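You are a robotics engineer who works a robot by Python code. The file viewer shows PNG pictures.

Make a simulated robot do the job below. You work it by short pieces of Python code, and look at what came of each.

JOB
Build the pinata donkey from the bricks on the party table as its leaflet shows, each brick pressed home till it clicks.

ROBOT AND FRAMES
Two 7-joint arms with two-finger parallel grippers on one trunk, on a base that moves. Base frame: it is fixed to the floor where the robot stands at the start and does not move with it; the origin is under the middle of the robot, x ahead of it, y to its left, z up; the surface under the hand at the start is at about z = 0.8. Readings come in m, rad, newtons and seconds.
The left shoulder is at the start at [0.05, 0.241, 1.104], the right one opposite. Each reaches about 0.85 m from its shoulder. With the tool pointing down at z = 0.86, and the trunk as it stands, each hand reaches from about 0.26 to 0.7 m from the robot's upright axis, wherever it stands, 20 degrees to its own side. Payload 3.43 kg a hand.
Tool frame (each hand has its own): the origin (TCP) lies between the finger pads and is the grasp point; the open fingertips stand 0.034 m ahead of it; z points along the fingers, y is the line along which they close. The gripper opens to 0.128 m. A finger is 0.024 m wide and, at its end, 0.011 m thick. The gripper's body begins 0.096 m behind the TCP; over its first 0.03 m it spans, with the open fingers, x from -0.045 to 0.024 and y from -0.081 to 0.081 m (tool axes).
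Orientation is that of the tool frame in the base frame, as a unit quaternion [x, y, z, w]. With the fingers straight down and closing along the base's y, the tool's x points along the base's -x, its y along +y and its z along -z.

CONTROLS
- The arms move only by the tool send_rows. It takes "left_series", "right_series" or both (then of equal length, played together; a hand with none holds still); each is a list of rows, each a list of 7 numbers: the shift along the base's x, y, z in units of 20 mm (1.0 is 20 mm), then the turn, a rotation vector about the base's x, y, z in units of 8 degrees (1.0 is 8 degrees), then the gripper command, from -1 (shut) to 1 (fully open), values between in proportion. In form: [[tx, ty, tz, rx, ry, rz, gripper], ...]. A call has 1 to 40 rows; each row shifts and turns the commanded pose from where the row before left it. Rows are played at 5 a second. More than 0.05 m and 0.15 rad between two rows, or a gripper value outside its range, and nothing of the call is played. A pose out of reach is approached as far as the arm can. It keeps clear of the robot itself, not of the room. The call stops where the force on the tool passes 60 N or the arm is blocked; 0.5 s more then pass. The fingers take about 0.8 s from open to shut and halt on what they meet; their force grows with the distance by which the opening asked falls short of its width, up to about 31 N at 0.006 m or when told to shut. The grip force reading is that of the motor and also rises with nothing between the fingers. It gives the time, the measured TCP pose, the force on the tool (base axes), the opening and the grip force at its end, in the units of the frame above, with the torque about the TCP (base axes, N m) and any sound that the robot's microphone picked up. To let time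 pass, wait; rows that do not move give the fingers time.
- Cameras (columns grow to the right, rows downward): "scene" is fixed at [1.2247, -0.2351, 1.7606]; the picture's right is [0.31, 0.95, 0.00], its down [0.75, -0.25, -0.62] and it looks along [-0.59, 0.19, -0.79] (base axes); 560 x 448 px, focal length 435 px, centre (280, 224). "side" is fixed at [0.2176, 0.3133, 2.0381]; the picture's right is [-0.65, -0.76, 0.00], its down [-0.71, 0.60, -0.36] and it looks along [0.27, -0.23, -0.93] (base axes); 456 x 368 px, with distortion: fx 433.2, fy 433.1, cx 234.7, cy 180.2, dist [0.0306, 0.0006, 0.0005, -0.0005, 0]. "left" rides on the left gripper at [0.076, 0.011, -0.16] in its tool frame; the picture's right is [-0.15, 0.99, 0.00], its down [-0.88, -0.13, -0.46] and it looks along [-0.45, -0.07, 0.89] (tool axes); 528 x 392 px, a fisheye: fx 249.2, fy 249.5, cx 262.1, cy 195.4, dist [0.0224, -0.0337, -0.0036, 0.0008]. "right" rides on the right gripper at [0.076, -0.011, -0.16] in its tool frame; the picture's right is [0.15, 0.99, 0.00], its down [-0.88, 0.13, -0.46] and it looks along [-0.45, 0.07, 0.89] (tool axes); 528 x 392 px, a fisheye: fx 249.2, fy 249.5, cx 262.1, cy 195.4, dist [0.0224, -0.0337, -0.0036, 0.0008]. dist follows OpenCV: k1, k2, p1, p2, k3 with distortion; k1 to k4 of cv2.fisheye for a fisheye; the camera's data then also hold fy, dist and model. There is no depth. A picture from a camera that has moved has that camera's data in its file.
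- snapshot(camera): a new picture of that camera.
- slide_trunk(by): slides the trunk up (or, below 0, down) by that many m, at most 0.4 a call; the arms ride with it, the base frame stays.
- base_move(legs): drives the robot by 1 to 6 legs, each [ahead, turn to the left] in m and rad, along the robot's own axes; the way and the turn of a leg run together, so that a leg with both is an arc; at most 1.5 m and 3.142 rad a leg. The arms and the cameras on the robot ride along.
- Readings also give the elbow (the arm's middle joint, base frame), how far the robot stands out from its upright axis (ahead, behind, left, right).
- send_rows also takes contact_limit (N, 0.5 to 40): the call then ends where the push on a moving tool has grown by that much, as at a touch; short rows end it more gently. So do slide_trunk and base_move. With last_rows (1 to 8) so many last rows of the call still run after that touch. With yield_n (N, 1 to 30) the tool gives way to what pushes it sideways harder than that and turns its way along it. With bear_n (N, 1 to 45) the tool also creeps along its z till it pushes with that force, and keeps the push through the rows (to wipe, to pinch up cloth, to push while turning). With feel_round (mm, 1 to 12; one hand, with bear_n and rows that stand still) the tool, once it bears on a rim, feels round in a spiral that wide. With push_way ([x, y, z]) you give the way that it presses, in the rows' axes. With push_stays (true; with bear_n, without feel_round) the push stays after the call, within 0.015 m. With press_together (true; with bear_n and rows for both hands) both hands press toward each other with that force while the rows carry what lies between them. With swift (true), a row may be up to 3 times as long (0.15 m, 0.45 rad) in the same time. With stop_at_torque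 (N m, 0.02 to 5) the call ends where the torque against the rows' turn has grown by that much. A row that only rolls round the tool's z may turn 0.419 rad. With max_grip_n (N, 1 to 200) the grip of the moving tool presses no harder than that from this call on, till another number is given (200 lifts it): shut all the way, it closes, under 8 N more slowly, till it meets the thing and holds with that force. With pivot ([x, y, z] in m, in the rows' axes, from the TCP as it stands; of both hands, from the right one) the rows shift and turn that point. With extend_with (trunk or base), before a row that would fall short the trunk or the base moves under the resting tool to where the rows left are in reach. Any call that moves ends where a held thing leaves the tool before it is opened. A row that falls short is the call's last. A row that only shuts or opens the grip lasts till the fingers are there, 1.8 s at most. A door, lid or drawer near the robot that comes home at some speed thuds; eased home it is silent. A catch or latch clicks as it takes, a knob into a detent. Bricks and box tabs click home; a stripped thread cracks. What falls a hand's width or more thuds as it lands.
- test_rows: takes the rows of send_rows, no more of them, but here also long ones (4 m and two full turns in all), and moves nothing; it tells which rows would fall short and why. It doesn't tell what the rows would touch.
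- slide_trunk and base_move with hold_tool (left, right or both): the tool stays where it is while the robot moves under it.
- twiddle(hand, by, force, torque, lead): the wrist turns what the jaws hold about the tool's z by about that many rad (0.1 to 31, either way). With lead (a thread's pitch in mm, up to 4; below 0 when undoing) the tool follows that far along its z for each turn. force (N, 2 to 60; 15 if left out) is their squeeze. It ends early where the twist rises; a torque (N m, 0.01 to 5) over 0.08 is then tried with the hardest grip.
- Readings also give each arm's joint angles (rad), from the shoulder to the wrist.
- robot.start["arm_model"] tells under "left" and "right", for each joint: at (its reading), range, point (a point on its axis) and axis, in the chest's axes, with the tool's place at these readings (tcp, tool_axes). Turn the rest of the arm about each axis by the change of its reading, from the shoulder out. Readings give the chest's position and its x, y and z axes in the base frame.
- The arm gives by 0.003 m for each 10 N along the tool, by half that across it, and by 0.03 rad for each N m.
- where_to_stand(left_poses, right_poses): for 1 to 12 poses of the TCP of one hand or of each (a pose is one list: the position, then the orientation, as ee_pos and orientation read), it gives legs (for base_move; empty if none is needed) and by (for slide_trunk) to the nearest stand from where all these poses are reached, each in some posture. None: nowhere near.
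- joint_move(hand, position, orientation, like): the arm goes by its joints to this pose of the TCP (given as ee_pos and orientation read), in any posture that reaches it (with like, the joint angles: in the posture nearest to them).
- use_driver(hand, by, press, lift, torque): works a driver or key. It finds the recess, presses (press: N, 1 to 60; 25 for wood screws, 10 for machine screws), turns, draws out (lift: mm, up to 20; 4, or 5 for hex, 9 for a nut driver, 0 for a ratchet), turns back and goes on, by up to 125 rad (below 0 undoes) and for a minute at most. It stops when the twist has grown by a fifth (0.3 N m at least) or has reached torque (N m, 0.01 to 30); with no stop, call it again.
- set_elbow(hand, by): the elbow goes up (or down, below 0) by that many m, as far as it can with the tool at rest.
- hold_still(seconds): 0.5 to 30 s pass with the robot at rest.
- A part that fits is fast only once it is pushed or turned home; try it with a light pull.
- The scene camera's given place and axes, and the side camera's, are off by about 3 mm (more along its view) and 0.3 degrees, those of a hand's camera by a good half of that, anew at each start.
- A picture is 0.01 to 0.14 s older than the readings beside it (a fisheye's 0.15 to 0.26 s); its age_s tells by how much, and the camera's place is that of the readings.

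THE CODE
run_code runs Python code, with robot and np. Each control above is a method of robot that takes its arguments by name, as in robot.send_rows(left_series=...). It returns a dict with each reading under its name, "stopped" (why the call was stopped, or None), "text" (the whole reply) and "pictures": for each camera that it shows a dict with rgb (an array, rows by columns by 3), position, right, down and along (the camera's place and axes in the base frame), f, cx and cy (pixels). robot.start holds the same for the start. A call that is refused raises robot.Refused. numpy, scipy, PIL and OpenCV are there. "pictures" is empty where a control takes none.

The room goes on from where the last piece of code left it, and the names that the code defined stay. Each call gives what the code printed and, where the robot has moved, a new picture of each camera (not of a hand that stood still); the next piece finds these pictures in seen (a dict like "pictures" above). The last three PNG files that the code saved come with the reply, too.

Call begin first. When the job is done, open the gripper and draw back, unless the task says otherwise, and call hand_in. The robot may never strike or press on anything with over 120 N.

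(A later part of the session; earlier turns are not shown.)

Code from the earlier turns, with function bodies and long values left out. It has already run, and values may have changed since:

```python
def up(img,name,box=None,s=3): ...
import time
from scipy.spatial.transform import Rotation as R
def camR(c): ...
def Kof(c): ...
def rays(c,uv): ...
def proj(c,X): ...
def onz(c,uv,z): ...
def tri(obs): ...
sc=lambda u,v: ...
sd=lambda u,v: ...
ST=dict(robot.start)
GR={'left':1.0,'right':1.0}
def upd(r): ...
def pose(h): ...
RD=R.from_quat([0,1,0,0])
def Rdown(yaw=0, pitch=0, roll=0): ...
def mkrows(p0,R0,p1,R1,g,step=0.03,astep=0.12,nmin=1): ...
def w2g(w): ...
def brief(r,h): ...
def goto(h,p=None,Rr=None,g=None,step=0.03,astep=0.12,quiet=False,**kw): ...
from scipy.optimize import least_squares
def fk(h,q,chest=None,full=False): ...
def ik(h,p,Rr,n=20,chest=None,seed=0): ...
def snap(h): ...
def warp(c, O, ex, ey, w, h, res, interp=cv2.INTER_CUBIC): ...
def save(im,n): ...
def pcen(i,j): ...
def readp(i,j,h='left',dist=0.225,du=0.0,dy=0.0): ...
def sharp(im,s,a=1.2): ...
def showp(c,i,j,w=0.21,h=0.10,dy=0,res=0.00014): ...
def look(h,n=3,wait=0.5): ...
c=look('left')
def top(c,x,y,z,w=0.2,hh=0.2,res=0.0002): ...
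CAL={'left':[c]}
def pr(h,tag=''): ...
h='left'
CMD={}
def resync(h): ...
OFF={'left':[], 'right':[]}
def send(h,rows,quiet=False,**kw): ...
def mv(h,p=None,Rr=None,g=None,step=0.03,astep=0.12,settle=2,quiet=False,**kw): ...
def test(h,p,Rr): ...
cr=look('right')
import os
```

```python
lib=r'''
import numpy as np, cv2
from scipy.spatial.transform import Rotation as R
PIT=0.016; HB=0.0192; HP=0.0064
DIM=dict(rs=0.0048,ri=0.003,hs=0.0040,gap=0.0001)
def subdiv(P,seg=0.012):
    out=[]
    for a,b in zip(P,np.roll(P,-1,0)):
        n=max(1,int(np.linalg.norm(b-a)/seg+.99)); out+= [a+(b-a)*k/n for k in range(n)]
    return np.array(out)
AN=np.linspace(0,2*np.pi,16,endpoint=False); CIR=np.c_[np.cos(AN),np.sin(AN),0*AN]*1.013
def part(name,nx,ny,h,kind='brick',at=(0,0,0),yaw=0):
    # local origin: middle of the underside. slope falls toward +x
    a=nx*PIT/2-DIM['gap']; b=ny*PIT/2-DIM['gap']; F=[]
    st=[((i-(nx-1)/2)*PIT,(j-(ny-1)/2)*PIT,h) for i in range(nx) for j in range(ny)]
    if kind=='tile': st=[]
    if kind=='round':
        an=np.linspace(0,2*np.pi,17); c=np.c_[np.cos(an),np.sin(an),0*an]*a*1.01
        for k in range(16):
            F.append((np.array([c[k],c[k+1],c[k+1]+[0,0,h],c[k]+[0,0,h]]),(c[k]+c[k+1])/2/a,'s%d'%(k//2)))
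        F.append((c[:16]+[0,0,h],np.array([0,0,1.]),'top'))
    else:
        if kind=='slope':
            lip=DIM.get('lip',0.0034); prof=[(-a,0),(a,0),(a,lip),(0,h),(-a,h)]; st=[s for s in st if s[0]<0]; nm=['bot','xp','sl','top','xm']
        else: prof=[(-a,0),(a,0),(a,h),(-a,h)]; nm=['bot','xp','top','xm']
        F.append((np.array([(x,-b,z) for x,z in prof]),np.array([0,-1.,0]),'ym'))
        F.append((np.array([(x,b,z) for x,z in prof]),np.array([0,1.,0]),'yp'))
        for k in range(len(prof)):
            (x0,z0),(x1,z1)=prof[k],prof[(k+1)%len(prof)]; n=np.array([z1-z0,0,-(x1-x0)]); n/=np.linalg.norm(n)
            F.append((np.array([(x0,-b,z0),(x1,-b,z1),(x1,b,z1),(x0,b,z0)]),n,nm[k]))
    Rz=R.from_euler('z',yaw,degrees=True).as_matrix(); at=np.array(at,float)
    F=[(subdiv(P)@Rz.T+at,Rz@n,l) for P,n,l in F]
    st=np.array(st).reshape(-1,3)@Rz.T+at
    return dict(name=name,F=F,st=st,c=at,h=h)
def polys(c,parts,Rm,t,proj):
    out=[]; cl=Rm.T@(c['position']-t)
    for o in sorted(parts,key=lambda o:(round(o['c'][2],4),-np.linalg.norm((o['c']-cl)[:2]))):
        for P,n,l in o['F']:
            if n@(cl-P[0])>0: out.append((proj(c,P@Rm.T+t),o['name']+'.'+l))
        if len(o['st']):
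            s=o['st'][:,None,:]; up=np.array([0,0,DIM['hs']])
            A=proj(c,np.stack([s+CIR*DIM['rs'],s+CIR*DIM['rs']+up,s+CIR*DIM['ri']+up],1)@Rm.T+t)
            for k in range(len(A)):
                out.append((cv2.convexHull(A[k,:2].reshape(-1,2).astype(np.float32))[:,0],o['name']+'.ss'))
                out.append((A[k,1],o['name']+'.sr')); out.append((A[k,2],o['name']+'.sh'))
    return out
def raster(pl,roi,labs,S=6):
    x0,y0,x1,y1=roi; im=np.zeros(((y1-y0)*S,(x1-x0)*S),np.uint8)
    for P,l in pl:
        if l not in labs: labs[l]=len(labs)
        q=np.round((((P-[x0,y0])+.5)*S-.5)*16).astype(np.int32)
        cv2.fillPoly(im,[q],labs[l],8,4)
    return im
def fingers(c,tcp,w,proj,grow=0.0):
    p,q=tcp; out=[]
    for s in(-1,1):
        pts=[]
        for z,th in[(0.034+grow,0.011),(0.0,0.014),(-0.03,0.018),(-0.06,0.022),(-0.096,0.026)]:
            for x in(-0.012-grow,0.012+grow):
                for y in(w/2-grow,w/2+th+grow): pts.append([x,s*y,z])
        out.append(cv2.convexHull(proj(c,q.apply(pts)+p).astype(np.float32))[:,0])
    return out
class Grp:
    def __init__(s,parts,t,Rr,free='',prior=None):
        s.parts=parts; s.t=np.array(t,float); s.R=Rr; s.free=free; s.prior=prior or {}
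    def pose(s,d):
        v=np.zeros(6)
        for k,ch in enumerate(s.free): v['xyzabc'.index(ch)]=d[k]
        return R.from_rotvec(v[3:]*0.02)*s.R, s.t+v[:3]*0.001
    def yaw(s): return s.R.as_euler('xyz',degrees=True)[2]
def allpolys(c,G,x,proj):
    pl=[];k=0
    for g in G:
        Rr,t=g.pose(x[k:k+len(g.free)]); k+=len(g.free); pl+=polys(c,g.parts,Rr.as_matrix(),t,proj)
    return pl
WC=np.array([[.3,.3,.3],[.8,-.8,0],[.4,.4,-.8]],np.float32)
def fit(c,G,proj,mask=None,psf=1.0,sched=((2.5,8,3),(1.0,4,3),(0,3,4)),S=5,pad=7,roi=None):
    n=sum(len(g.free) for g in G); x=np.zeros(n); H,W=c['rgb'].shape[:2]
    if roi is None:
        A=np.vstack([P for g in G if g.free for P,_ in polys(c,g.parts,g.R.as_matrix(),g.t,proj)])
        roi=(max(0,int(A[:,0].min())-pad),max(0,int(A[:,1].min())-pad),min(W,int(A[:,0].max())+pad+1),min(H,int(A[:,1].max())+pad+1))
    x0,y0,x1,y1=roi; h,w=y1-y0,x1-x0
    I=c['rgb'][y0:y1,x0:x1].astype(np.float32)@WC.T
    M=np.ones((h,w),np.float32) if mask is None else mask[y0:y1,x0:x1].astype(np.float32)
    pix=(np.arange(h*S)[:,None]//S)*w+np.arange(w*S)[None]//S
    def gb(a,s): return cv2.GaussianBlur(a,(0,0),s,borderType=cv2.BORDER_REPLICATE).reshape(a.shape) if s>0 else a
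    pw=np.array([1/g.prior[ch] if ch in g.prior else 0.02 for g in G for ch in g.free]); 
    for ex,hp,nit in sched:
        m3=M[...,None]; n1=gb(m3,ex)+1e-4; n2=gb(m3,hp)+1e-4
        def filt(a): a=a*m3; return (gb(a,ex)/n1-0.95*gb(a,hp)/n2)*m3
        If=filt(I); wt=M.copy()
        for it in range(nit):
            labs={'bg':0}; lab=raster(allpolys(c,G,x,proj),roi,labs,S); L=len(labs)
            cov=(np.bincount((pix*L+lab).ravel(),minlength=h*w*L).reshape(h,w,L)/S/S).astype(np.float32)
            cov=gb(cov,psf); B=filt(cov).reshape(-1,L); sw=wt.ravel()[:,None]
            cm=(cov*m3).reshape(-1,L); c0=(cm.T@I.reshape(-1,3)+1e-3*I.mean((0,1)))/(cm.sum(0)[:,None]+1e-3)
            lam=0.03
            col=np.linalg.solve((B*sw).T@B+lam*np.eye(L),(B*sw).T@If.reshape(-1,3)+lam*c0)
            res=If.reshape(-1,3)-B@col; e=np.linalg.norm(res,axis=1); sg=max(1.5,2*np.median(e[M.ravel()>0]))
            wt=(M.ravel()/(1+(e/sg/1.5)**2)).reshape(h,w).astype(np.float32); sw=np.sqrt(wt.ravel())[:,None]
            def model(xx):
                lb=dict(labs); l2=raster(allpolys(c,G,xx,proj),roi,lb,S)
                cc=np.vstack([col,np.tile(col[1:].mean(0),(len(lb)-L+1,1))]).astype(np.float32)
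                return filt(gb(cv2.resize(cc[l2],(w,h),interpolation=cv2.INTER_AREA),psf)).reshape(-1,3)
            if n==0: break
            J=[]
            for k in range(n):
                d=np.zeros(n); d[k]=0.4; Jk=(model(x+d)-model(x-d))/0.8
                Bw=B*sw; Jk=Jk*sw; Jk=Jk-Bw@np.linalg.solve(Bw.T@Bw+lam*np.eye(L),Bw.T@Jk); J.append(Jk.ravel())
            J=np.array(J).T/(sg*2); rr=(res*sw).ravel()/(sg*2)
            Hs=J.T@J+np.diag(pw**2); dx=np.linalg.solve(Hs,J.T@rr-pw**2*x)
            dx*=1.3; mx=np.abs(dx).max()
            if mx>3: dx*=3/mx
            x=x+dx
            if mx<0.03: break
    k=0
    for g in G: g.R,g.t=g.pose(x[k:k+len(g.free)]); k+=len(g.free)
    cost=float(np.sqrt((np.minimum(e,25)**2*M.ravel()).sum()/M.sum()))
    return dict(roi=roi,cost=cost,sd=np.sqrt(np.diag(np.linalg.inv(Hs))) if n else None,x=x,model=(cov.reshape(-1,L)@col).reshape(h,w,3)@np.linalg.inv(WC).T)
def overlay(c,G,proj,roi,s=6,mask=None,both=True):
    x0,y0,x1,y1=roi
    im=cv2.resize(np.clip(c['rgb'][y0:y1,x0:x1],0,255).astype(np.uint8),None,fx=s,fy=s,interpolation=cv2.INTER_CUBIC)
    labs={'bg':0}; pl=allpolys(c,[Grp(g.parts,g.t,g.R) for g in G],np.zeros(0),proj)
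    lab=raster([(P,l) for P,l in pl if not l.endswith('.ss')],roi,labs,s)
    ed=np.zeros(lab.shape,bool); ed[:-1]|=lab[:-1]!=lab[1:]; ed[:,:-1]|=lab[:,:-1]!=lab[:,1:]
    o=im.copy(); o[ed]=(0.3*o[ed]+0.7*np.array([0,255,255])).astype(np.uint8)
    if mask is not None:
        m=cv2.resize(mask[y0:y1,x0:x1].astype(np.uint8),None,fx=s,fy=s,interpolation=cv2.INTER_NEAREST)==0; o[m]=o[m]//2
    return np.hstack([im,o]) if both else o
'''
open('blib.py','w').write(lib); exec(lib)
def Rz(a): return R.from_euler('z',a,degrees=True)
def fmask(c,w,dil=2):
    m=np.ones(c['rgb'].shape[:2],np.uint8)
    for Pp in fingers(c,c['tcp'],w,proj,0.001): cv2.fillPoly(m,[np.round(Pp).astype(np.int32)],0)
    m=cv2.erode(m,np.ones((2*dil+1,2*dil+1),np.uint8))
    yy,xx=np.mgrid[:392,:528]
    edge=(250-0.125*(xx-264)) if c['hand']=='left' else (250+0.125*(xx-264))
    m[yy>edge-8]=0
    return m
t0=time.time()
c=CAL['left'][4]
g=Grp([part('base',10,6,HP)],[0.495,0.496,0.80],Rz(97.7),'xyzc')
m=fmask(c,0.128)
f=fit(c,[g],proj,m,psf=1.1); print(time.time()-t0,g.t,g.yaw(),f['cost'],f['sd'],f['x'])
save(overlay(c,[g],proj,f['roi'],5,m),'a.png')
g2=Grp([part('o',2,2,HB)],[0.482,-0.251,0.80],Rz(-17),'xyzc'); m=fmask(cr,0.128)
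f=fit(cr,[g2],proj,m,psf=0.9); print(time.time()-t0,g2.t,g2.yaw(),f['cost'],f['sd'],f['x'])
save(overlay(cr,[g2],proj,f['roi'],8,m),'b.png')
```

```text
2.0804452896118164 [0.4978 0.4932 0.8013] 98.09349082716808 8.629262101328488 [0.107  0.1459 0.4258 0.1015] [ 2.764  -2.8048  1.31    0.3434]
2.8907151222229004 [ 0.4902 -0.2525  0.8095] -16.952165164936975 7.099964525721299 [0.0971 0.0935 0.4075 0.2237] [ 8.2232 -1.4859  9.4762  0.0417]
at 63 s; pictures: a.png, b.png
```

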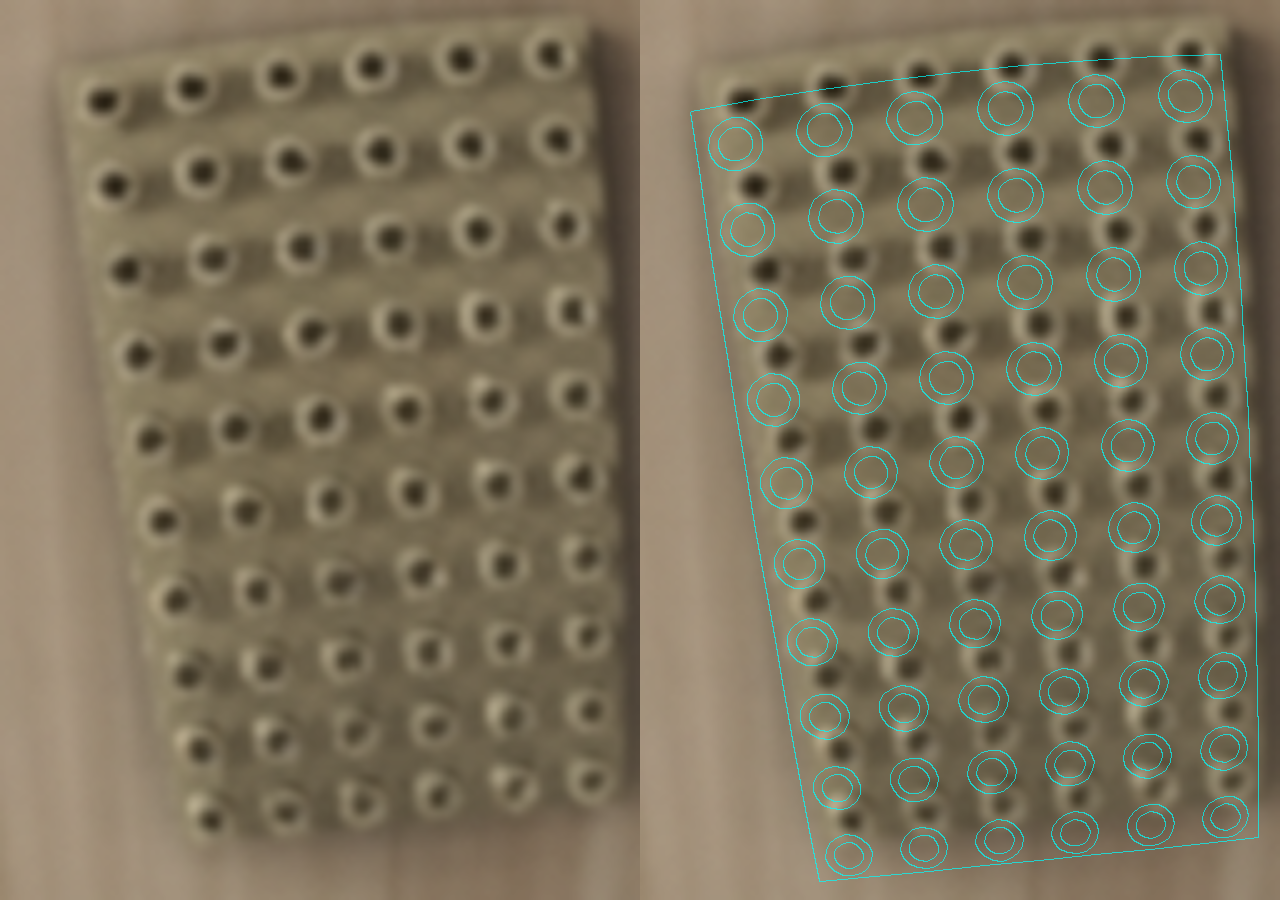

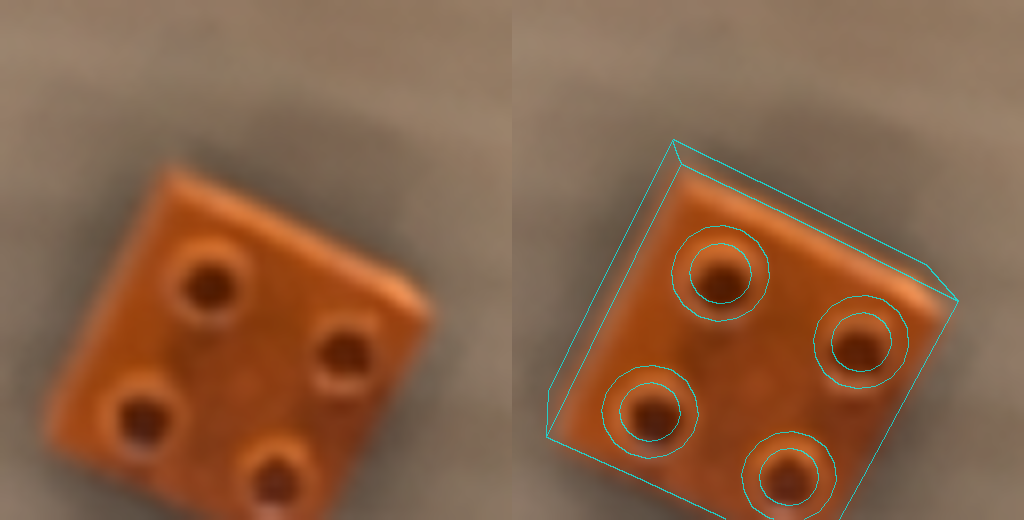

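```python
lib=lib.replace("s+CIR*DIM['ri']+up],1)","s+CIR*DIM['ri']+up,s+CIR*DIM['ri']+up-[0,0,DIM['dh']]],1)")
lib=lib.replace("out.append((A[k,2],o['name']+'.sh'))","""out.append((A[k,2],o['name']+'.sh'))
                ar,Q=cv2.intersectConvexConvex(A[k,2].astype(np.float32),A[k,3].astype(np.float32))
                if Q is not None and len(Q)>2: out.append((Q[:,0],o['name']+'.sf'))""")
lib=lib.replace("gap=0.0001)","gap=0.0001,dh=0.004)")
lib+=r'''
def plate_coarse(c,g,warp,rng=0.0075,yr=3,use=None):
    res=0.0005; zt=HP+DIM['hs']*0.7; best=None; st=g.parts[0]['st']
    if use is not None: st=st[use]
    for dy in np.arange(-yr,yr+.01,0.5):
        Rr=R.from_euler('z',dy,degrees=True)*g.R; M=Rr.as_matrix()
        im=warp(c,g.t+M[:,2]*zt,M[:,0],M[:,1],0.2005,0.1405,res).mean(2).astype(np.float32)
        d=np.clip(cv2.GaussianBlur(im,(0,0),5)-cv2.GaussianBlur(im,(0,0),2.5),-6,6); n=int(rng/res); acc=0
        for s in st:
            u,v=int(round(s[0]/res))+200,int(round(s[1]/res))+140; acc=acc+d[v-n:v+n+1,u-n:u+n+1]
        v,u=np.unravel_index(acc.argmax(),acc.shape)
        if best is None or acc.max()>best[0]: best=(acc.max(),Rr,g.t+M[:,0]*(u-n)*res+M[:,1]*(v-n)*res)
    g.R,g.t=best[1],best[2]; return best[0]/len(st)
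def sil(c,g,proj,shape,off,S=1):
    m=np.zeros(shape,np.uint8)
    for P,l in polys(c,g.parts,g.R.as_matrix(),g.t,proj):
        if l[-2:] in('sr','sh','sf'): continue
        cv2.fillPoly(m,[np.round((P-off)*16).astype(np.int32)],1,8,4)
    return m
def fgmap(c,kind,uv):
    I=cv2.GaussianBlur(c['rgb'].astype(np.float32),(0,0),0.7)+6; ch=I/I.sum(2,keepdims=True)
    u,v=int(uv[0]),int(uv[1]); w=ch[max(0,v-55):v+55,max(0,u-55):u+55].reshape(-1,3); bg=np.median(w,0)
    if kind=='white':
        return np.clip(((ch[...,2]-ch[...,0])-(bg[2]-bg[0]))/0.035-1.5,-1,1)
    return np.clip(np.linalg.norm(ch-bg,axis=2)/0.03-2,-1,1)
def brick_coarse(c,g,proj,onz,mask=None,kind='col',yaws=None,rng=22):
    o=g.parts[0]; cen=g.t+[0,0,o['h']*.6]; uv=proj(c,cen); f=fgmap(c,kind,uv)
    if mask is not None: f=f*mask
    f=np.pad(f,200); u,v=int(uv[0]),int(uv[1]); T=80; best=None
    for yw in (np.arange(0,180,4) if yaws is None else yaws):
        gg=Grp(g.parts,g.t,R.from_euler('z',yw,degrees=True)); m=sil(c,gg,proj,(2*T,2*T),np.array([u-T,v-T])).astype(np.float32)
        sc=cv2.matchTemplate(f[200+v-T-rng:200+v+T+rng,200+u-T-rng:200+u+T+rng].astype(np.float32),m,cv2.TM_CCORR)
        j,i=np.unravel_index(sc.argmax(),sc.shape)
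        if best is None or sc.max()>best[0]: best=(sc.max(),yw,i-rng,j-rng,m.sum())
    p=onz(c,uv+[best[2],best[3]],cen[2])[0]; g.t=np.array([p[0],p[1],g.t[2]]); g.R=R.from_euler('z',best[1],degrees=True)
    return best[0]/best[4]
'''
open('blib.py','w').write(lib); exec(lib)
FINE=((0.8,4,2),(0,3,5))
PG=[]
for c in CAL['left']:
    g=Grp([part('base',10,6,HP)],[0.493,0.496,0.80],Rz(97.7),'xyzabc'); m=fmask(c,0.128)
    s=plate_coarse(c,g,warp); f=fit(c,[g],proj,m,psf=1.1,sched=FINE); PG.append(g)
    print(round(s,1),g.t*1000,g.R.as_euler('xyz',degrees=True),round(f['cost'],2),f['sd'])
save(overlay(c,[g],proj,f['roi'],5,m),'a.png')
g2=Grp([part('o',2,2,HB)],[0.482,-0.251,0.80],Rz(-17),'xyzc'); m=fmask(cr,0.128)
print(brick_coarse(cr,g2,proj,onz,m),g2.t,g2.yaw())
f=fit(cr,[g2],proj,m,psf=0.9,sched=FINE); print(g2.t,g2.yaw(),f['cost'],f['sd'],f['x'])
o1=overlay(cr,[g2],proj,f['roi'],8,m)
save(o1,'b.png')
```

```text
6.0 [495.8203 497.2711 798.9657] [ 0.6582 -0.577  97.907 ] 5.86 [0.0343 0.0249 0.1542 0.108  0.141  0.0245]
6.0 [496.4053 497.666  800.9919] [ 0.1906  0.0226 97.9219] 5.47 [0.0311 0.0193 0.1091 0.0815 0.0965 0.0229]
6.0 [499.3494 494.0975 799.3535] [-0.1316 -0.4781 97.9982] 5.13 [0.0256 0.0257 0.1001 0.07   0.093  0.0192]
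6.0 [498.7286 495.8711 798.6916] [ 0.2084 -1.1888 98.2536] 4.32 [0.0491 0.0441 0.1312 0.1057 0.1301 0.0362]
6.0 [498.3347 501.2509 799.8703] [ 0.3998  0.4392 97.9841] 6.02 [0.0307 0.028  0.1398 0.0948 0.1345 0.0225]
0.95926785 [ 0.4931 -0.2509  0.8   ] 164.0
[ 0.4943 -0.2507  0.798 ] 163.0424399663522 4.707547798885977 [0.0699 0.0671 0.3078 0.1405] [ 1.163   0.1309 -1.9701 -0.8356]
at 63 s; pictures: a.png, b.png
```

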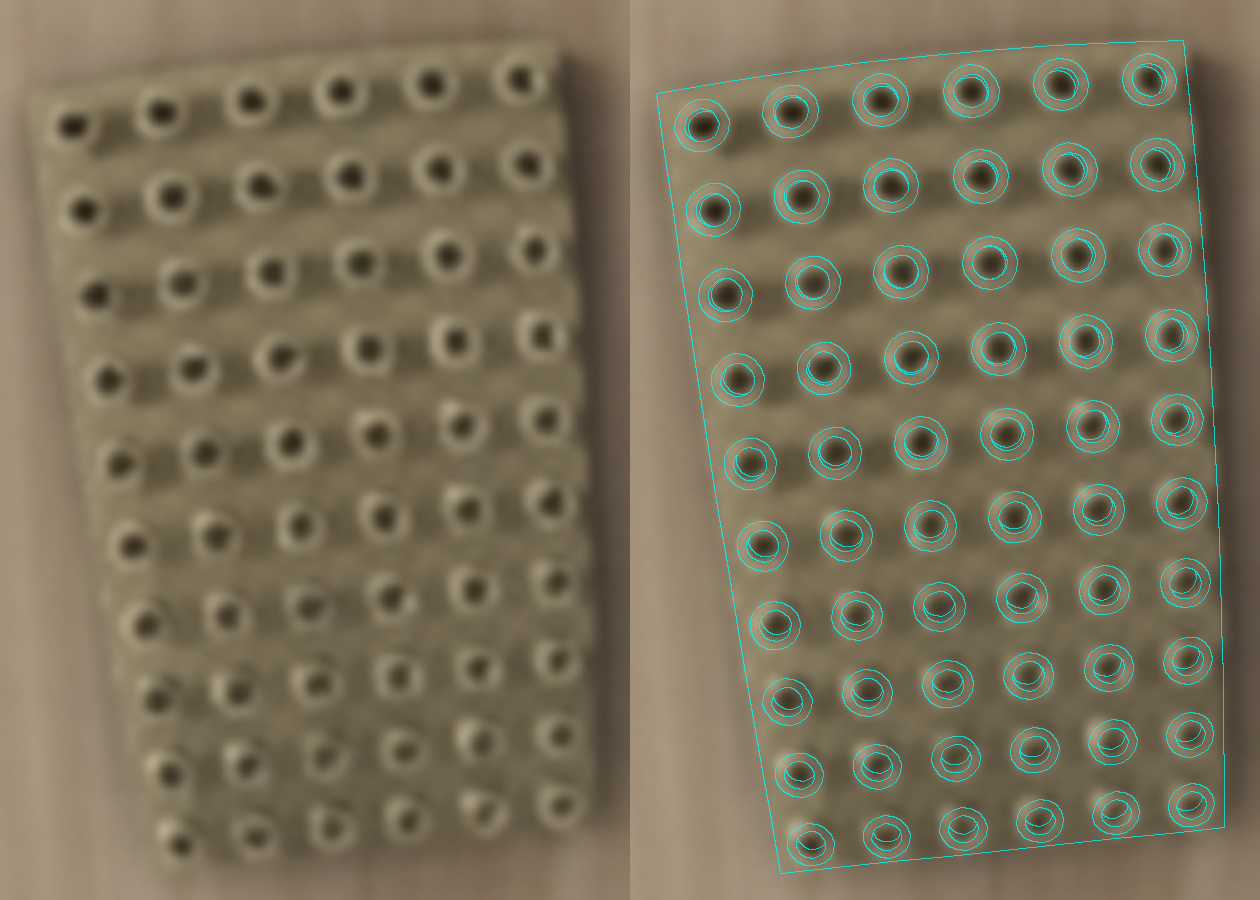

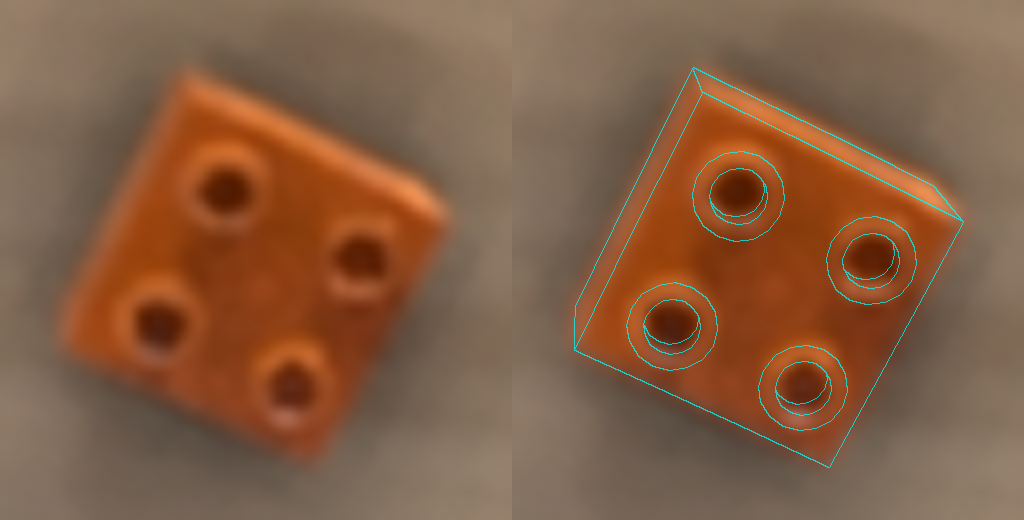

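```python
_look=look
def look(h,n=2,wait=0.5):
    c=_look(h,n,wait)
    if h in CMD: c['cmd']=CMD[h]; c['w']=ST[h+'_width']; c['q']=np.array(ST[h+'_joint angles']); c['chest']=np.array(ST['chest position'])
    return c
mv('right',[0.45,-0.25,1.0],RD,quiet=True)
PC=np.array([0.498,0.497,0.81])
CL=[]
for yaw,pit,rol,d,ox,oy in [(8,0,0,0.06,0,0),(8,0,0,0.14,-0.02,0.02),(50,0,0,0.08,0,0),(98,0,0,0.06,-0.01,0),(98,0,0,0.13,-0.03,0.01),(98,12,0,0.08,0,0),(98,0,10,0.08,0,0),(140,0,0,0.08,0,0),(98,-10,0,0.08,0,0),(30,0,0,0.1,0.02,0),(-40,0,0,0.08,0,0),(-82,0,0,0.07,-0.01,0),(-82,0,0,0.14,-0.03,-0.02),(-82,10,8,0.09,0,0)]:
    Rr=Rdown(yaw,pit,rol); p=PC+Rr.apply([ox,oy,-d])
    r=mv('left',p,Rr,quiet=True)
    if r['stopped']: break
    CL.append(look('left'))
print(np.array(OFF['left'])*1000)
```

```text
[[  0.7      1.3      1.      -6.       2.       2.    ]
 [  0.       0.2      0.3     -6.1217   1.5758   2.4189]
 [ -0.0219   1.8112   0.7     -7.9763  -0.5578   2.4189]
 [  1.4     -0.1      3.      -5.3144   1.9343   7.2334]
 [ -0.1083   0.1973   0.6     -5.6452  -0.3947   4.8029]
 [  1.5779   0.8837   0.1     -8.463   -0.5918   0.4701]
 [  0.4851  -0.6289   0.2482  -3.3159  -2.2136   1.0846]
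 [ -0.0567  -0.4334  -0.3846  -1.2658  -7.1612   2.5796]
 [ -1.2     -0.9      2.2     -0.8568  -8.202    2.1276]
 [  0.2334   0.5433   1.9154  -3.6053 -10.6164   1.942 ]
 [  1.3205  -0.5      0.7     -6.8282   2.3099   2.2422]
 [  1.2      1.       1.1     -4.7832  10.2577   4.0085]
 [  0.1083  -0.3973   0.1      2.4265   5.8393   0.4701]
 [  0.9302  -0.5085   0.7      2.4281   5.8431   1.9805]
 [  2.3576  -0.2824   0.1299  -2.7897   8.2078   5.412 ]]
at 95 s; pictures: scene, right, left, side
```

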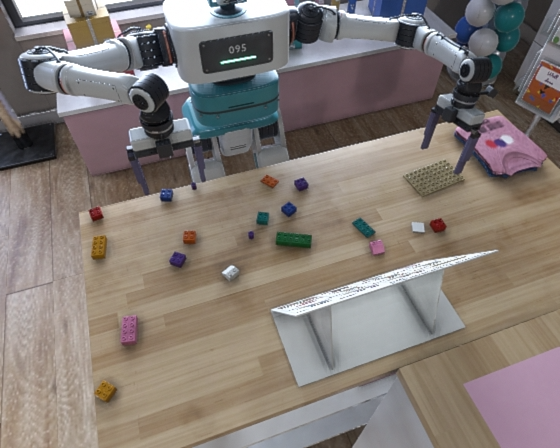

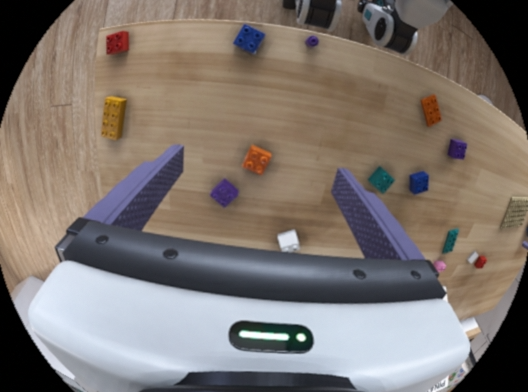

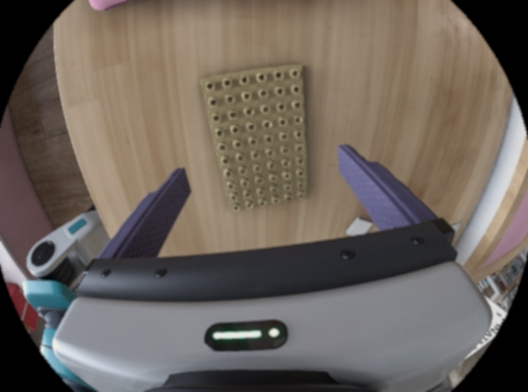

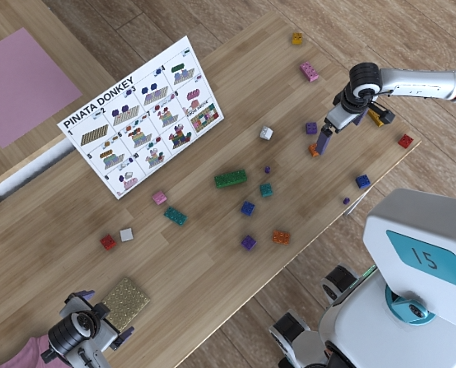

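```python
def T(p,q): 
    M=np.eye(4); M[:3,:3]=q.as_matrix() if hasattr(q,'as_matrix') else q; M[:3,3]=p; return M
def Tcam(c): return T(c['position'],camR(c))
def unT(M): return M[:3,3].copy(),R.from_matrix(M[:3,:3])
inv=np.linalg.inv
mounts=[inv(T(*c['tcp']))@Tcam(c) for c in CL]
print(np.array([m[:3,3] for m in mounts]).mean(0),np.array([m[:3,3] for m in mounts]).std(0))
M0={'left':T(np.mean([m[:3,3] for m in mounts],0),R.from_matrix([m[:3,:3] for m in mounts]).mean())}
t0=time.time()
for c in CL:
    g=Grp([part('base',10,6,HP)],[0.498,0.497,0.80],Rz(98),'xyzabc'); m=fmask(c,0.128)
    plate_coarse(c,g,warp,yr=1); f=fit(c,[g],proj,m,psf=1.1,sched=FINE)
    c['Tcp']=inv(Tcam(c))@T(g.t,g.R)
    print(g.t*1000,g.R.as_euler('xyz',degrees=True),round(f['cost'],2))
print(time.time()-t0)
def dT(v): return T(v[:3]*0.001,R.from_rotvec(v[3:6]*0.001))
def calib(CL,M,key):
    def res(v):
        Mm=M@dT(v[:6]); Pl=T(v[6:9]*0.001,Rz(v[9])); out=[]
        for c in CL:
            Tt=T(*c['cmd']) if key=='cmd' else Tcam(c)@inv(M)
            E=Tt@Mm@c['Tcp']
            out.append(np.r_[(E[:3,3]-Pl[:3,3])*1000,R.from_matrix(E[:3,:3]@Pl[:3,:3].T).as_rotvec()*[70,70,200]])
        return np.r_[np.ravel(out),v[:3]/4,v[3:6]/5]
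    s=least_squares(res,np.r_[np.zeros(6),498,497,800,98]); e=s.fun[:-6].reshape(-1,6)
    print(key,s.x,'rms',e.std(0)); return s.x,e
xa,ea=calib(CL,M0['left'],'cmd'); xb,eb=calib(CL,M0['left'],'meas')
print(np.c_[ea,eb].round(2))
```

```text
[ 0.0765  0.0112 -0.1592] [0.0008 0.0008 0.0008]
[497.519  497.6534 801.5075] [ 0.3434 -0.346  98.0829] 5.67
[496.7601 497.1337 801.44  ] [ 1.309   0.3313 97.9159] 5.29
[497.7636 495.132  799.1729] [-0.2416 -0.5898 98.0438] 4.94
[500.1683 494.1155 799.344 ] [-0.1751 -0.6503 97.7929] 5.35
[499.6109 495.1781 798.66  ] [ 0.4488 -0.4599 97.9308] 4.73
[499.0807 494.724  797.6016] [-0.2344 -0.2029 97.9427] 5.46
[500.3525 495.6181 798.8489] [-0.3791 -0.5607 97.8995] 5.01
[502.758  495.2713 800.4005] [-0.0501 -0.5094 97.8878] 4.52
[500.7227 495.9029 799.6047] [ 0.6446 -0.5008 98.    ] 5.21
[495.6442 497.6586 801.6871] [ 0.7726 -0.7303 98.2778] 5.11
[496.1729 500.1218 800.9557] [ 0.874   0.4329 97.7288] 4.73
[499.7367 501.8652 798.9823] [ 0.5878  0.3983 97.9729] 6.14
[498.3731 502.6711 801.6451] [ 2.148  -0.5716 98.0238] 5.26
[498.888  502.152  800.6733] [ 0.6234  0.2413 97.8027] 6.15
29.731168508529663
cmd [  0.9912   3.7616   1.6279   3.3671  -1.9335   0.9971 498.8114 498.999  799.3024  97.6982] rms [0.5675 0.5217 1.3671 0.549  0.7373 0.4189]
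meas [  0.1131   2.48     3.025    0.5705   0.9637   2.9158 499.6271 498.3677 798.477   97.8293] rms [0.6941 0.6046 1.2452 0.5018 0.7245 0.4617]
[[ 0.7  -0.04  2.05  0.85  0.77  0.47  1.36 -0.29  1.43  0.51  0.51  0.46]
 [ 1.03 -1.15  1.04 -0.11  1.76 -0.01  0.5  -0.6   1.31 -0.46  1.57 -0.14]
 [-0.89  0.01 -3.13  1.   -0.27  0.09  0.36 -0.57 -0.93  0.84 -0.06  0.31]
 [ 0.35 -0.23 -1.27  1.06 -0.07 -0.15  0.09 -0.81 -0.76  0.78  0.05 -0.57]
 [-0.36 -0.46 -0.47  0.77  0.52  0.17 -0.67  0.18 -1.46  0.44  0.77 -0.08]
 [-0.04  0.34  0.57  0.49 -0.03  0.1  -1.06  0.05 -1.75  0.24 -0.07  0.06]
 [-0.11 -0.12  0.46  0.44  0.12 -0.09 -0.02  0.65 -1.22  0.68 -0.22 -0.18]
 [ 0.47  0.6  -0.92  0.71  0.4   0.18  0.49 -0.86  0.28  0.49  0.11 -0.23]
 [-0.01 -0.52 -1.63  0.39  1.4  -0.05  0.68  0.65 -1.07  0.47  0.99  0.1 ]
 [-0.8   1.05  1.53  1.08  1.22  0.75 -0.97  1.02  1.59  0.88  1.15  1.15]
 [-0.19 -0.32  0.88 -0.41  0.46 -0.98 -0.8  -0.49  0.85 -0.54  0.9  -0.8 ]
 [ 0.22  0.13 -0.67 -0.69  0.33  0.25  0.59  0.06 -1.11 -0.54  0.49  0.06]
 [ 0.46  0.36  0.3   0.3   2.35  0.   -0.57  0.86  1.6   0.37  2.54  0.29]
 [-0.85  0.35  1.26 -0.23  0.15 -0.73  0.02  0.16  1.23 -0.33  0.54 -0.44]]
at 95 s; pictures: none, as the robot has not moved
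```

```python
h='left'
mv(h,[0.45,0.36,0.95],Rdown(0),g=w2g(0.03),quiet=True)
mv(h,[0.45,0.33,0.845],Rdown(0))
zs=[]
for k in range(2):
    c0=CMD[h]
    r=send(h,[[0,0,-0.04,0,0,0,GR[h]]]*(22 if k==0 else 10),contact_limit=2.5)
    r2=upd(robot.hold_still(seconds=0.6)); brief(r2,h)
    mv(h,CMD[h][0]+[0,0,0.004],Rdown(0))
print(r['text'])
```

```text
left t 99.3 p [0.452  0.331  0.8459] rpy [-0.12  0.46 -0.12] F [0.1, -0.1, -0.4] T [0.03, -0.03, 0.02] w 0.0295 gf 0.1 stop: None {}
   meas-cmd mm [2.  1.  0.9] deg [-0.11  0.46 -0.11]
   >> stopped in row 18 (left hand): the force on the tool changed by as much as was asked; the commanded pose now lies on the row's line, as far along as the tool got
left t 103.5 p [0.4508 0.3304 0.8348] rpy [-0.11  0.34 -0.  ] F [0.0, -0.5, -0.4] T [0.03, -0.01, -0.04] w 0.0295 gf 0.0 stop: stopped in row 18 (left hand): the force on the tool changed by as much as was asked; the commanded pose now lies on the row's line, as far along as the tool got {}
left t 104.1 p [0.4509 0.3305 0.8348] rpy [-0.11  0.34 -0.  ] F [-0.2, -0.3, 0.8] T [-0.01, 0.0, 0.03] w 0.0295 gf 0.0 stop: None {}
left t 104.7 p [0.4513 0.3309 0.8378] rpy [-0.23 -0.11  0.11] F [0.0, 0.0, -0.3] T [0.0, 0.03, -0.04] w 0.0295 gf 0.0 stop: None {}
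   meas-cmd mm [ 0.5  0.5 -1. ] deg [-0.23 -0.11  0.11]
   >> stopped in row 9 (left hand): the force on the tool changed by as much as was asked; the commanded pose now lies on the row's line, as far along as the tool got
left t 106.9 p [0.45   0.3305 0.8341] rpy [-0.23 -0.11  0.11] F [0.7, 0.4, 0.1] T [0.02, 0.02, 0.01] w 0.0295 gf 0.1 stop: stopped in row 9 (left hand): the force on the tool changed by as much as was asked; the commanded pose now lies on the row's line, as far along as the tool got {}
left t 107.5 p [0.45   0.3305 0.8341] rpy [-0.23 -0.11  0.11] F [-0.6, -0.3, 0.6] T [0.0, -0.01, -0.02] w 0.0295 gf 0.0 stop: None {}
left t 108.2 p [0.4501 0.3307 0.8373] rpy [ 0.23 -0.23 -0.  ] F [-0.3, 0.0, 0.4] T [0.0, -0.02, 0.02] w 0.0295 gf 0.0 stop: None {}
   meas-cmd mm [ 0.1  0.2 -0.8] deg [ 0.23 -0.23  0.  ]
clock: 106.9
left_ee_pos: [0.45, 0.3305, 0.8341]
left_orientation: [-0.001, 1.0, -0.002, 0.001]
left_force: [0.7, 0.4, 0.1]
left_wrist_torque: [0.02, 0.02, 0.01]
left_width: 0.0295
left_finger_force: 0.1
left_joint angles: [1.213, 1.077, -1.211, 1.796, 1.419, -1.646, 0.686]
left_elbow: [0.2079, 0.5073, 1.0501]
right_ee_pos: [0.4487, -0.2509, 1.001]
right_orientation: [0.0, 1.0, 0.0, -0.001]
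right_force: [0.0, -0.4, 0.1]
right_wrist_torque: [0.02, 0.02, -0.02]
right_width: 0.128
right_finger_force: 0.1
right_joint angles: [2.061, 0.869, -1.787, 1.752, -1.234, 1.677, -2.274]
right_elbow: [0.2426, -0.4633, 1.1991]
left joints allow a turn about the tool's z of: [3.665, -2.269]
trunk travel left (down, up): [-0.272, 0.129]
robot x, y, heading: [0.001, 0.0031, -0.001]
stands out: [0.498, 0.28, 0.573, 0.533]
chest position: [0.0, 0.0011, 1.1022]
chest axes: [[1.0, 0.0, 0.0001], [0.0, 1.0, 0.0], [-0.0001, 0.0, 1.0]]
stopped in row 9 (left hand): the force on the tool changed by as much as was asked; the commanded pose now lies on the row's line, as far along as the tool got
at 108 s; pictures: scene, left, side
```

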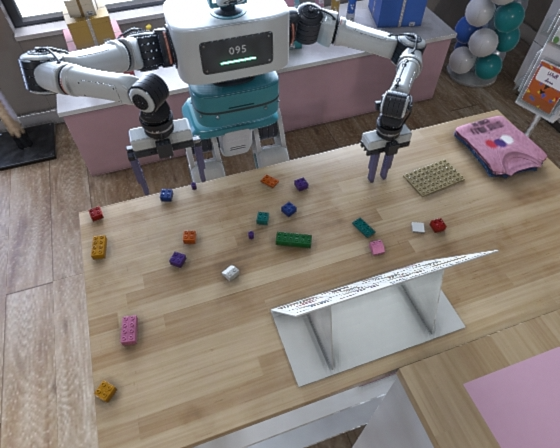

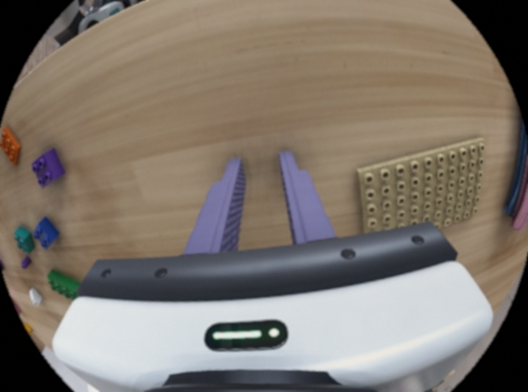

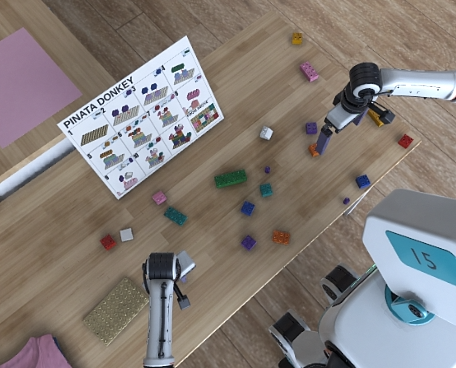

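```python
ZT=0.800; TIP=0.034
def calib2(CL,M):
    def res(v):
        Mm=M@dT(v[:6]); Pl=T(np.r_[v[6:8]*0.001,ZT],Rz(v[8])); out=[]
        for c in CL:
            A=Tcam(c)@inv(M); B=T(*c['cmd']); B[:3,3]+=np.array([0.6,0.1,0.8])*0.001
            Tt=A.copy(); Tt[:3,3]=(A[:3,3]+B[:3,3])/2
            E=Tt@Mm@c['Tcp']
            out.append(np.r_[(E[:3,3]-Pl[:3,3])*[1000,1000,500],R.from_matrix(E[:3,:3]@Pl[:3,:3].T).as_rotvec()*[50,50,200]])
        return np.r_[np.ravel(out),v[:3]/4,v[3:6]/4]
    s=least_squares(res,np.r_[np.zeros(6),498,497,98]); e=s.fun[:-6].reshape(-1,6)
    print(s.x,'rms',e.std(0)); return s.x
Mn=M0['left'].copy(); Mn[:3,3]=[0.0763,0.011,-0.1594]; M0['left']=Mn
xl=calib2(CL,Mn)
MC={'left':Mn@dT(xl[:6])}; print(MC['left'])
def setcam(c,Tt):
    Tc=Tt@MC[c['hand']]; c['position']=Tc[:3,3]; c['right'],c['down'],c['along']=Tc[:3,0],Tc[:3,1],Tc[:3,2]; c['tcp']=unT(Tt)
def look(h,n=2,wait=0.5):
    c=_look(h,n,wait)
    if h in CMD:
        c['cmd']=CMD[h]; c['w']=ST[h+'_width']; c['raw']=Tcam(c); c['meas']=c['tcp']
        if h in MC:
            A=c['raw']@inv(M0[h]); Tt=A.copy(); Tt[:3,3]=0.6*CMD[h][0]+0.4*(A[:3,3]+c['meas'][0])/2; setcam(c,Tt)
    return c
def send(h,rows,quiet=False,**kw):
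    r=None
    for i in range(0,len(rows),40):
        rr=[[float(x) for x in row] for row in rows[i:i+40]]
        r=upd(robot.send_rows(**{h+'_series':rr},**kw))
        p0,q0=CMD[h]; p,q=p0,q0
        for row in rr:
            p=p+np.array(row[:3])*0.02; q=R.from_rotvec(np.array(row[3:6])*np.radians(8))*q
        CMD[h]=(p,q); GR[h]=rr[-1][6]
        for ln in r['text'].split('\n'):
            if not any(ln.startswith(s) for s in('clock','left_','right_','trunk travel','robot x','stands out','chest','left joints allow','right joints allow')): print('   >>',ln[:260])
        if r['stopped'] or 'bear_n' in kw:
            d=p-p0; n=np.linalg.norm(d); pm,qm=pose(h)
            if 'bear_n' not in kw and n>1e-5 and (q*q0.inv()).magnitude()<0.01 and "row's line" in r['stopped']: CMD[h]=(p0+d/n*((pm-p0)@d/n),q0)
            else: CMD[h]=(pm,q if (q*qm.inv()).magnitude()<0.02 else qm)
            if r['stopped']: break
    if not quiet or r['stopped']: brief(r,h)
    return r
def brief(r,h):
    p,q=pose(h); e=(q*RD.inv()).as_euler('xyz',degrees=True)
    print(h,'t',r.get('clock'),'p',p,'rpy',np.round(e,1),'F',r.get(h+'_force'),'T',r.get(h+'_wrist_torque'),'w',r.get(h+'_width'),'gf',r.get(h+'_finger_force'),'STOPPED' if r.get('stopped') else '')
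def mv(h,p=None,Rr=None,g=None,step=0.03,astep=0.12,settle=2,quiet=True,k=0.25,**kw):
    p0,R0=CMD[h]
    p=p0 if p is None else np.array(p,float)
    if Rr is None:Rr=R0
    if g is None:g=GR[h]
    r=send(h,mkrows(p0,R0,p,Rr,g,step,astep)+[[0]*6+[g]]*settle,quiet=quiet,**kw)
    e=pose(h)[0]-CMD[h][0]; ea=(pose(h)[1]*CMD[h][1].inv()).as_rotvec()
    big=np.linalg.norm(e)>0.005 or np.linalg.norm(ea)>0.025
    if not quiet or big: print('   meas-cmd mm',np.round(e*1000,1),'deg',np.round(np.degrees(ea),2))
    if big: resync(h)
    elif np.linalg.norm(p-p0)>0.002: CMD[h]=(CMD[h][0]+k*e,R.from_rotvec(k*ea)*CMD[h][1])
    if r['stopped'] and 'contact_limit' not in kw: raise RuntimeError('stopped')
    if big and 'contact_limit' not in kw and np.linalg.norm(e)>0.008: raise RuntimeError('short')
    return r
c=look('left')
im=cv2.resize(c['rgb'][130:260,190:330].astype(np.uint8),None,fx=6,fy=6,interpolation=cv2.INTER_CUBIC)
for Pp in fingers(c,c['tcp'],c['w'],proj): cv2.polylines(im,[np.round(((Pp-[190,130])+.5)*6-.5).astype(np.int32)],True,(0,255,255),1)
for s in(-1,1):
  for x in(-.012,.012):
    u=proj(c,c['tcp'][1].apply([x,s*c['w']/2,TIP])+c['tcp'][0]); cv2.circle(im,tuple(np.round((u-[190,130]+.5)*6-.5).astype(int)),3,(255,0,0),-1)
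save(im,'a.png')
mv('left',[0.45,0.25,0.93],Rdown(0),g=w2g(0.07))
mv('left',[0.42,0.11,0.88],Rdown(0))
c=look('left')
def findb(c,prt,xy,kind='col',yaws=None,z=ZT,free='xyc',rng=22,show=None):
    g=Grp([prt],[xy[0],xy[1],z],Rz(0),free); m=fmask(c,c['w'])
    s=brick_coarse(c,g,proj,onz,m,kind,yaws,rng)
    f=fit(c,[g],proj,m,psf=1.1 if c['hand']=='left' else 0.9,sched=FINE)
    print(prt['name'],'score %.2f'%s,g.t*1000,'yaw %.1f'%g.yaw(),'cost %.1f'%f['cost'],f['x'].round(1))
    g.img=overlay(c,[g],proj,f['roi'],5,m); g.score=s
    return g
g=findb(c,part('pur1',2,2,HB),(0.395,0.105),yaws=np.arange(0,90,3)); save(g.img,'b.png')
```

```text
[  0.6095   2.9886   1.7645   0.215    0.9738   1.7473 499.4811 498.708   97.8882] rms [0.6691 0.548  0.5874 0.3707 0.5275 0.4643]
[[-0.1473 -0.8802 -0.4511  0.0728]
 [ 0.9891 -0.1319 -0.0656  0.0111]
 [-0.0017 -0.4559  0.89   -0.1592]
 [ 0.      0.      0.      1.    ]]
pur1 score 0.96 [405.4806 103.608  800.    ] yaw 8.5 cost 3.2 [1.  0.1 2.2]
at 113 s; pictures: scene, left, side, a.png, b.png
```

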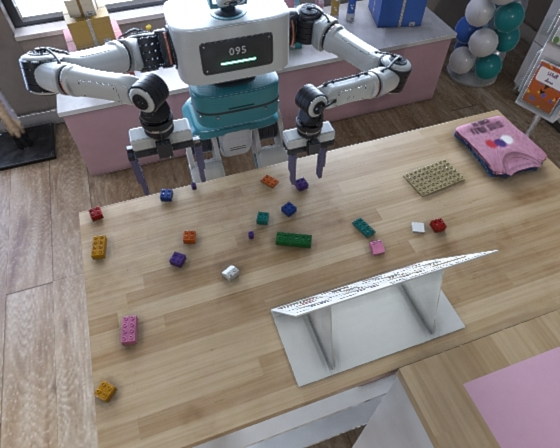

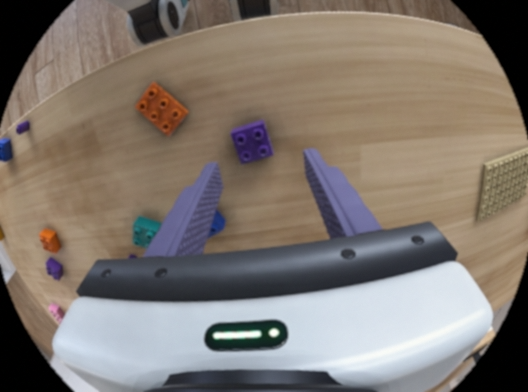

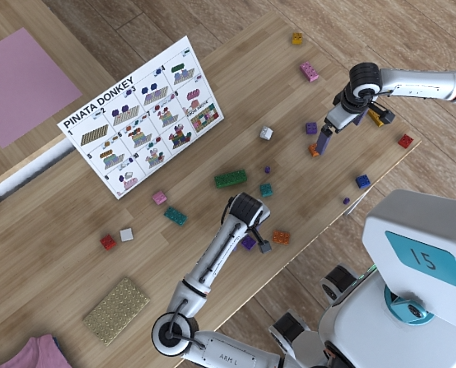

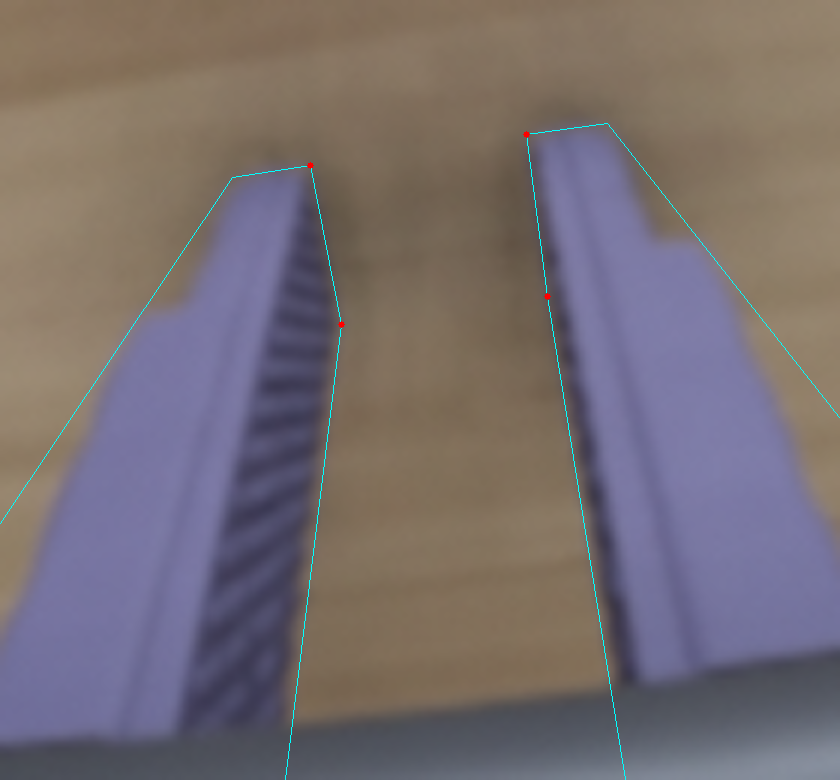

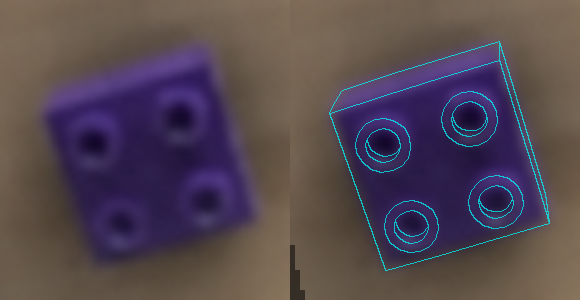

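```python
def intool(c,g):
    E=inv(T(*c['tcp']))@T(g.t,g.R); return E
def showE(E,tag=''):
    print(tag,'in tool mm',(E[:3,3]*1000).round(2),'rot',(R.from_matrix(RD.as_matrix()@E[:3,:3])).as_euler('xyz',degrees=True).round(2))
def grip(h,w=None,**kw):
    g=-1 if w is None else w2g(w)
    return send(h,[[0]*6+[g]]+[[0]*6+[g]]*2,**kw)
def heldmask(c,g,dil=2):
    m=fmask(c,c['w']); s=sil(c,g,proj,m.shape,np.array([0,0]))
    return np.maximum(m,cv2.erode(s,np.ones((3,3),np.uint8)))
def refit(c,g,free='xyc',prior=None,others=(),sched=FINE,tag=''):
    g.free=free; g.prior=prior or {}; m=heldmask(c,g)
    f=fit(c,list(others)+[g],proj,m,psf=1.1 if c['hand']=='left' else 0.9,sched=sched)
    g.img=overlay(c,list(others)+[g],proj,f['roi'],5,m)
    showE(intool(c,g),'%s cost %.1f'%(tag,f['cost'])); return f
def hcat(ims):
    H=max(i.shape[0] for i in ims); return np.hstack([np.pad(i,((0,H-i.shape[0]),(0,4),(0,0))) for i in ims])
def vcat(ims):
    W=max(i.shape[1] for i in ims); return np.vstack([np.pad(i,((0,4),(0,W-i.shape[1]),(0,0))) for i in ims])
h='left'
yaw=g.yaw()
mv(h,np.r_[g.t[:2],ZT+TIP+0.032],Rdown(yaw),g=w2g(0.052))
mv(h,np.r_[g.t[:2],ZT+TIP+0.007],Rdown(yaw),step=0.008)
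c=look(h); refit(c,g,tag='before'); i1=g.img
E=intool(c,g)
mv(h,np.r_[g.t[:2],ZT+TIP+0.007],Rdown(g.yaw()))
r=grip(h)
c=look(h); refit(c,g,tag='gripped'); i2=g.img; EH=intool(c,g)
mv(h,CMD[h][0]+[0,0,0.04],step=0.01,quiet=False)
c=look(h); g.t,g.R=unT(T(*c['tcp'])@EH); refit(c,g,tag='lifted'); i3=g.img
refit(c,g,'xyzabc',tag='lifted6')
save(vcat([hcat([i1,i2]),hcat([i3,g.img])]),'a.png')
```

```text
before cost 2.9 in tool mm [ 0.1  -0.13 40.98] rot [ 0.07 -0.07  0.19]
left t 117.4 p [0.4056 0.1044 0.8408] rpy [-0.1  0.   8.7] F [-1.2, -0.2, 0.2] T [-0.04, 0.01, -0.03] w 0.0302 gf 30.4 
gripped cost 4.3 in tool mm [ 0.1   0.27 40.99] rot [-0.02 -0.02 -0.05]
left t 119.4 p [0.406  0.1059 0.8819] rpy [-0.1  0.   8.7] F [0.3, 0.4, 0.1] T [-0.03, -0.01, -0.01] w 0.0302 gf 31.2 
   meas-cmd mm [0.6 2.2 0.9] deg [-0.11 -0.01  0.14]
lifted cost 4.7 in tool mm [ 0.17  0.21 40.99] rot [-0.02 -0.02 -0.19]
lifted6 cost 4.3 in tool mm [-0.91  0.42 45.39] rot [1.85 1.31 0.35]
at 120 s; pictures: scene, left, side, a.png
```

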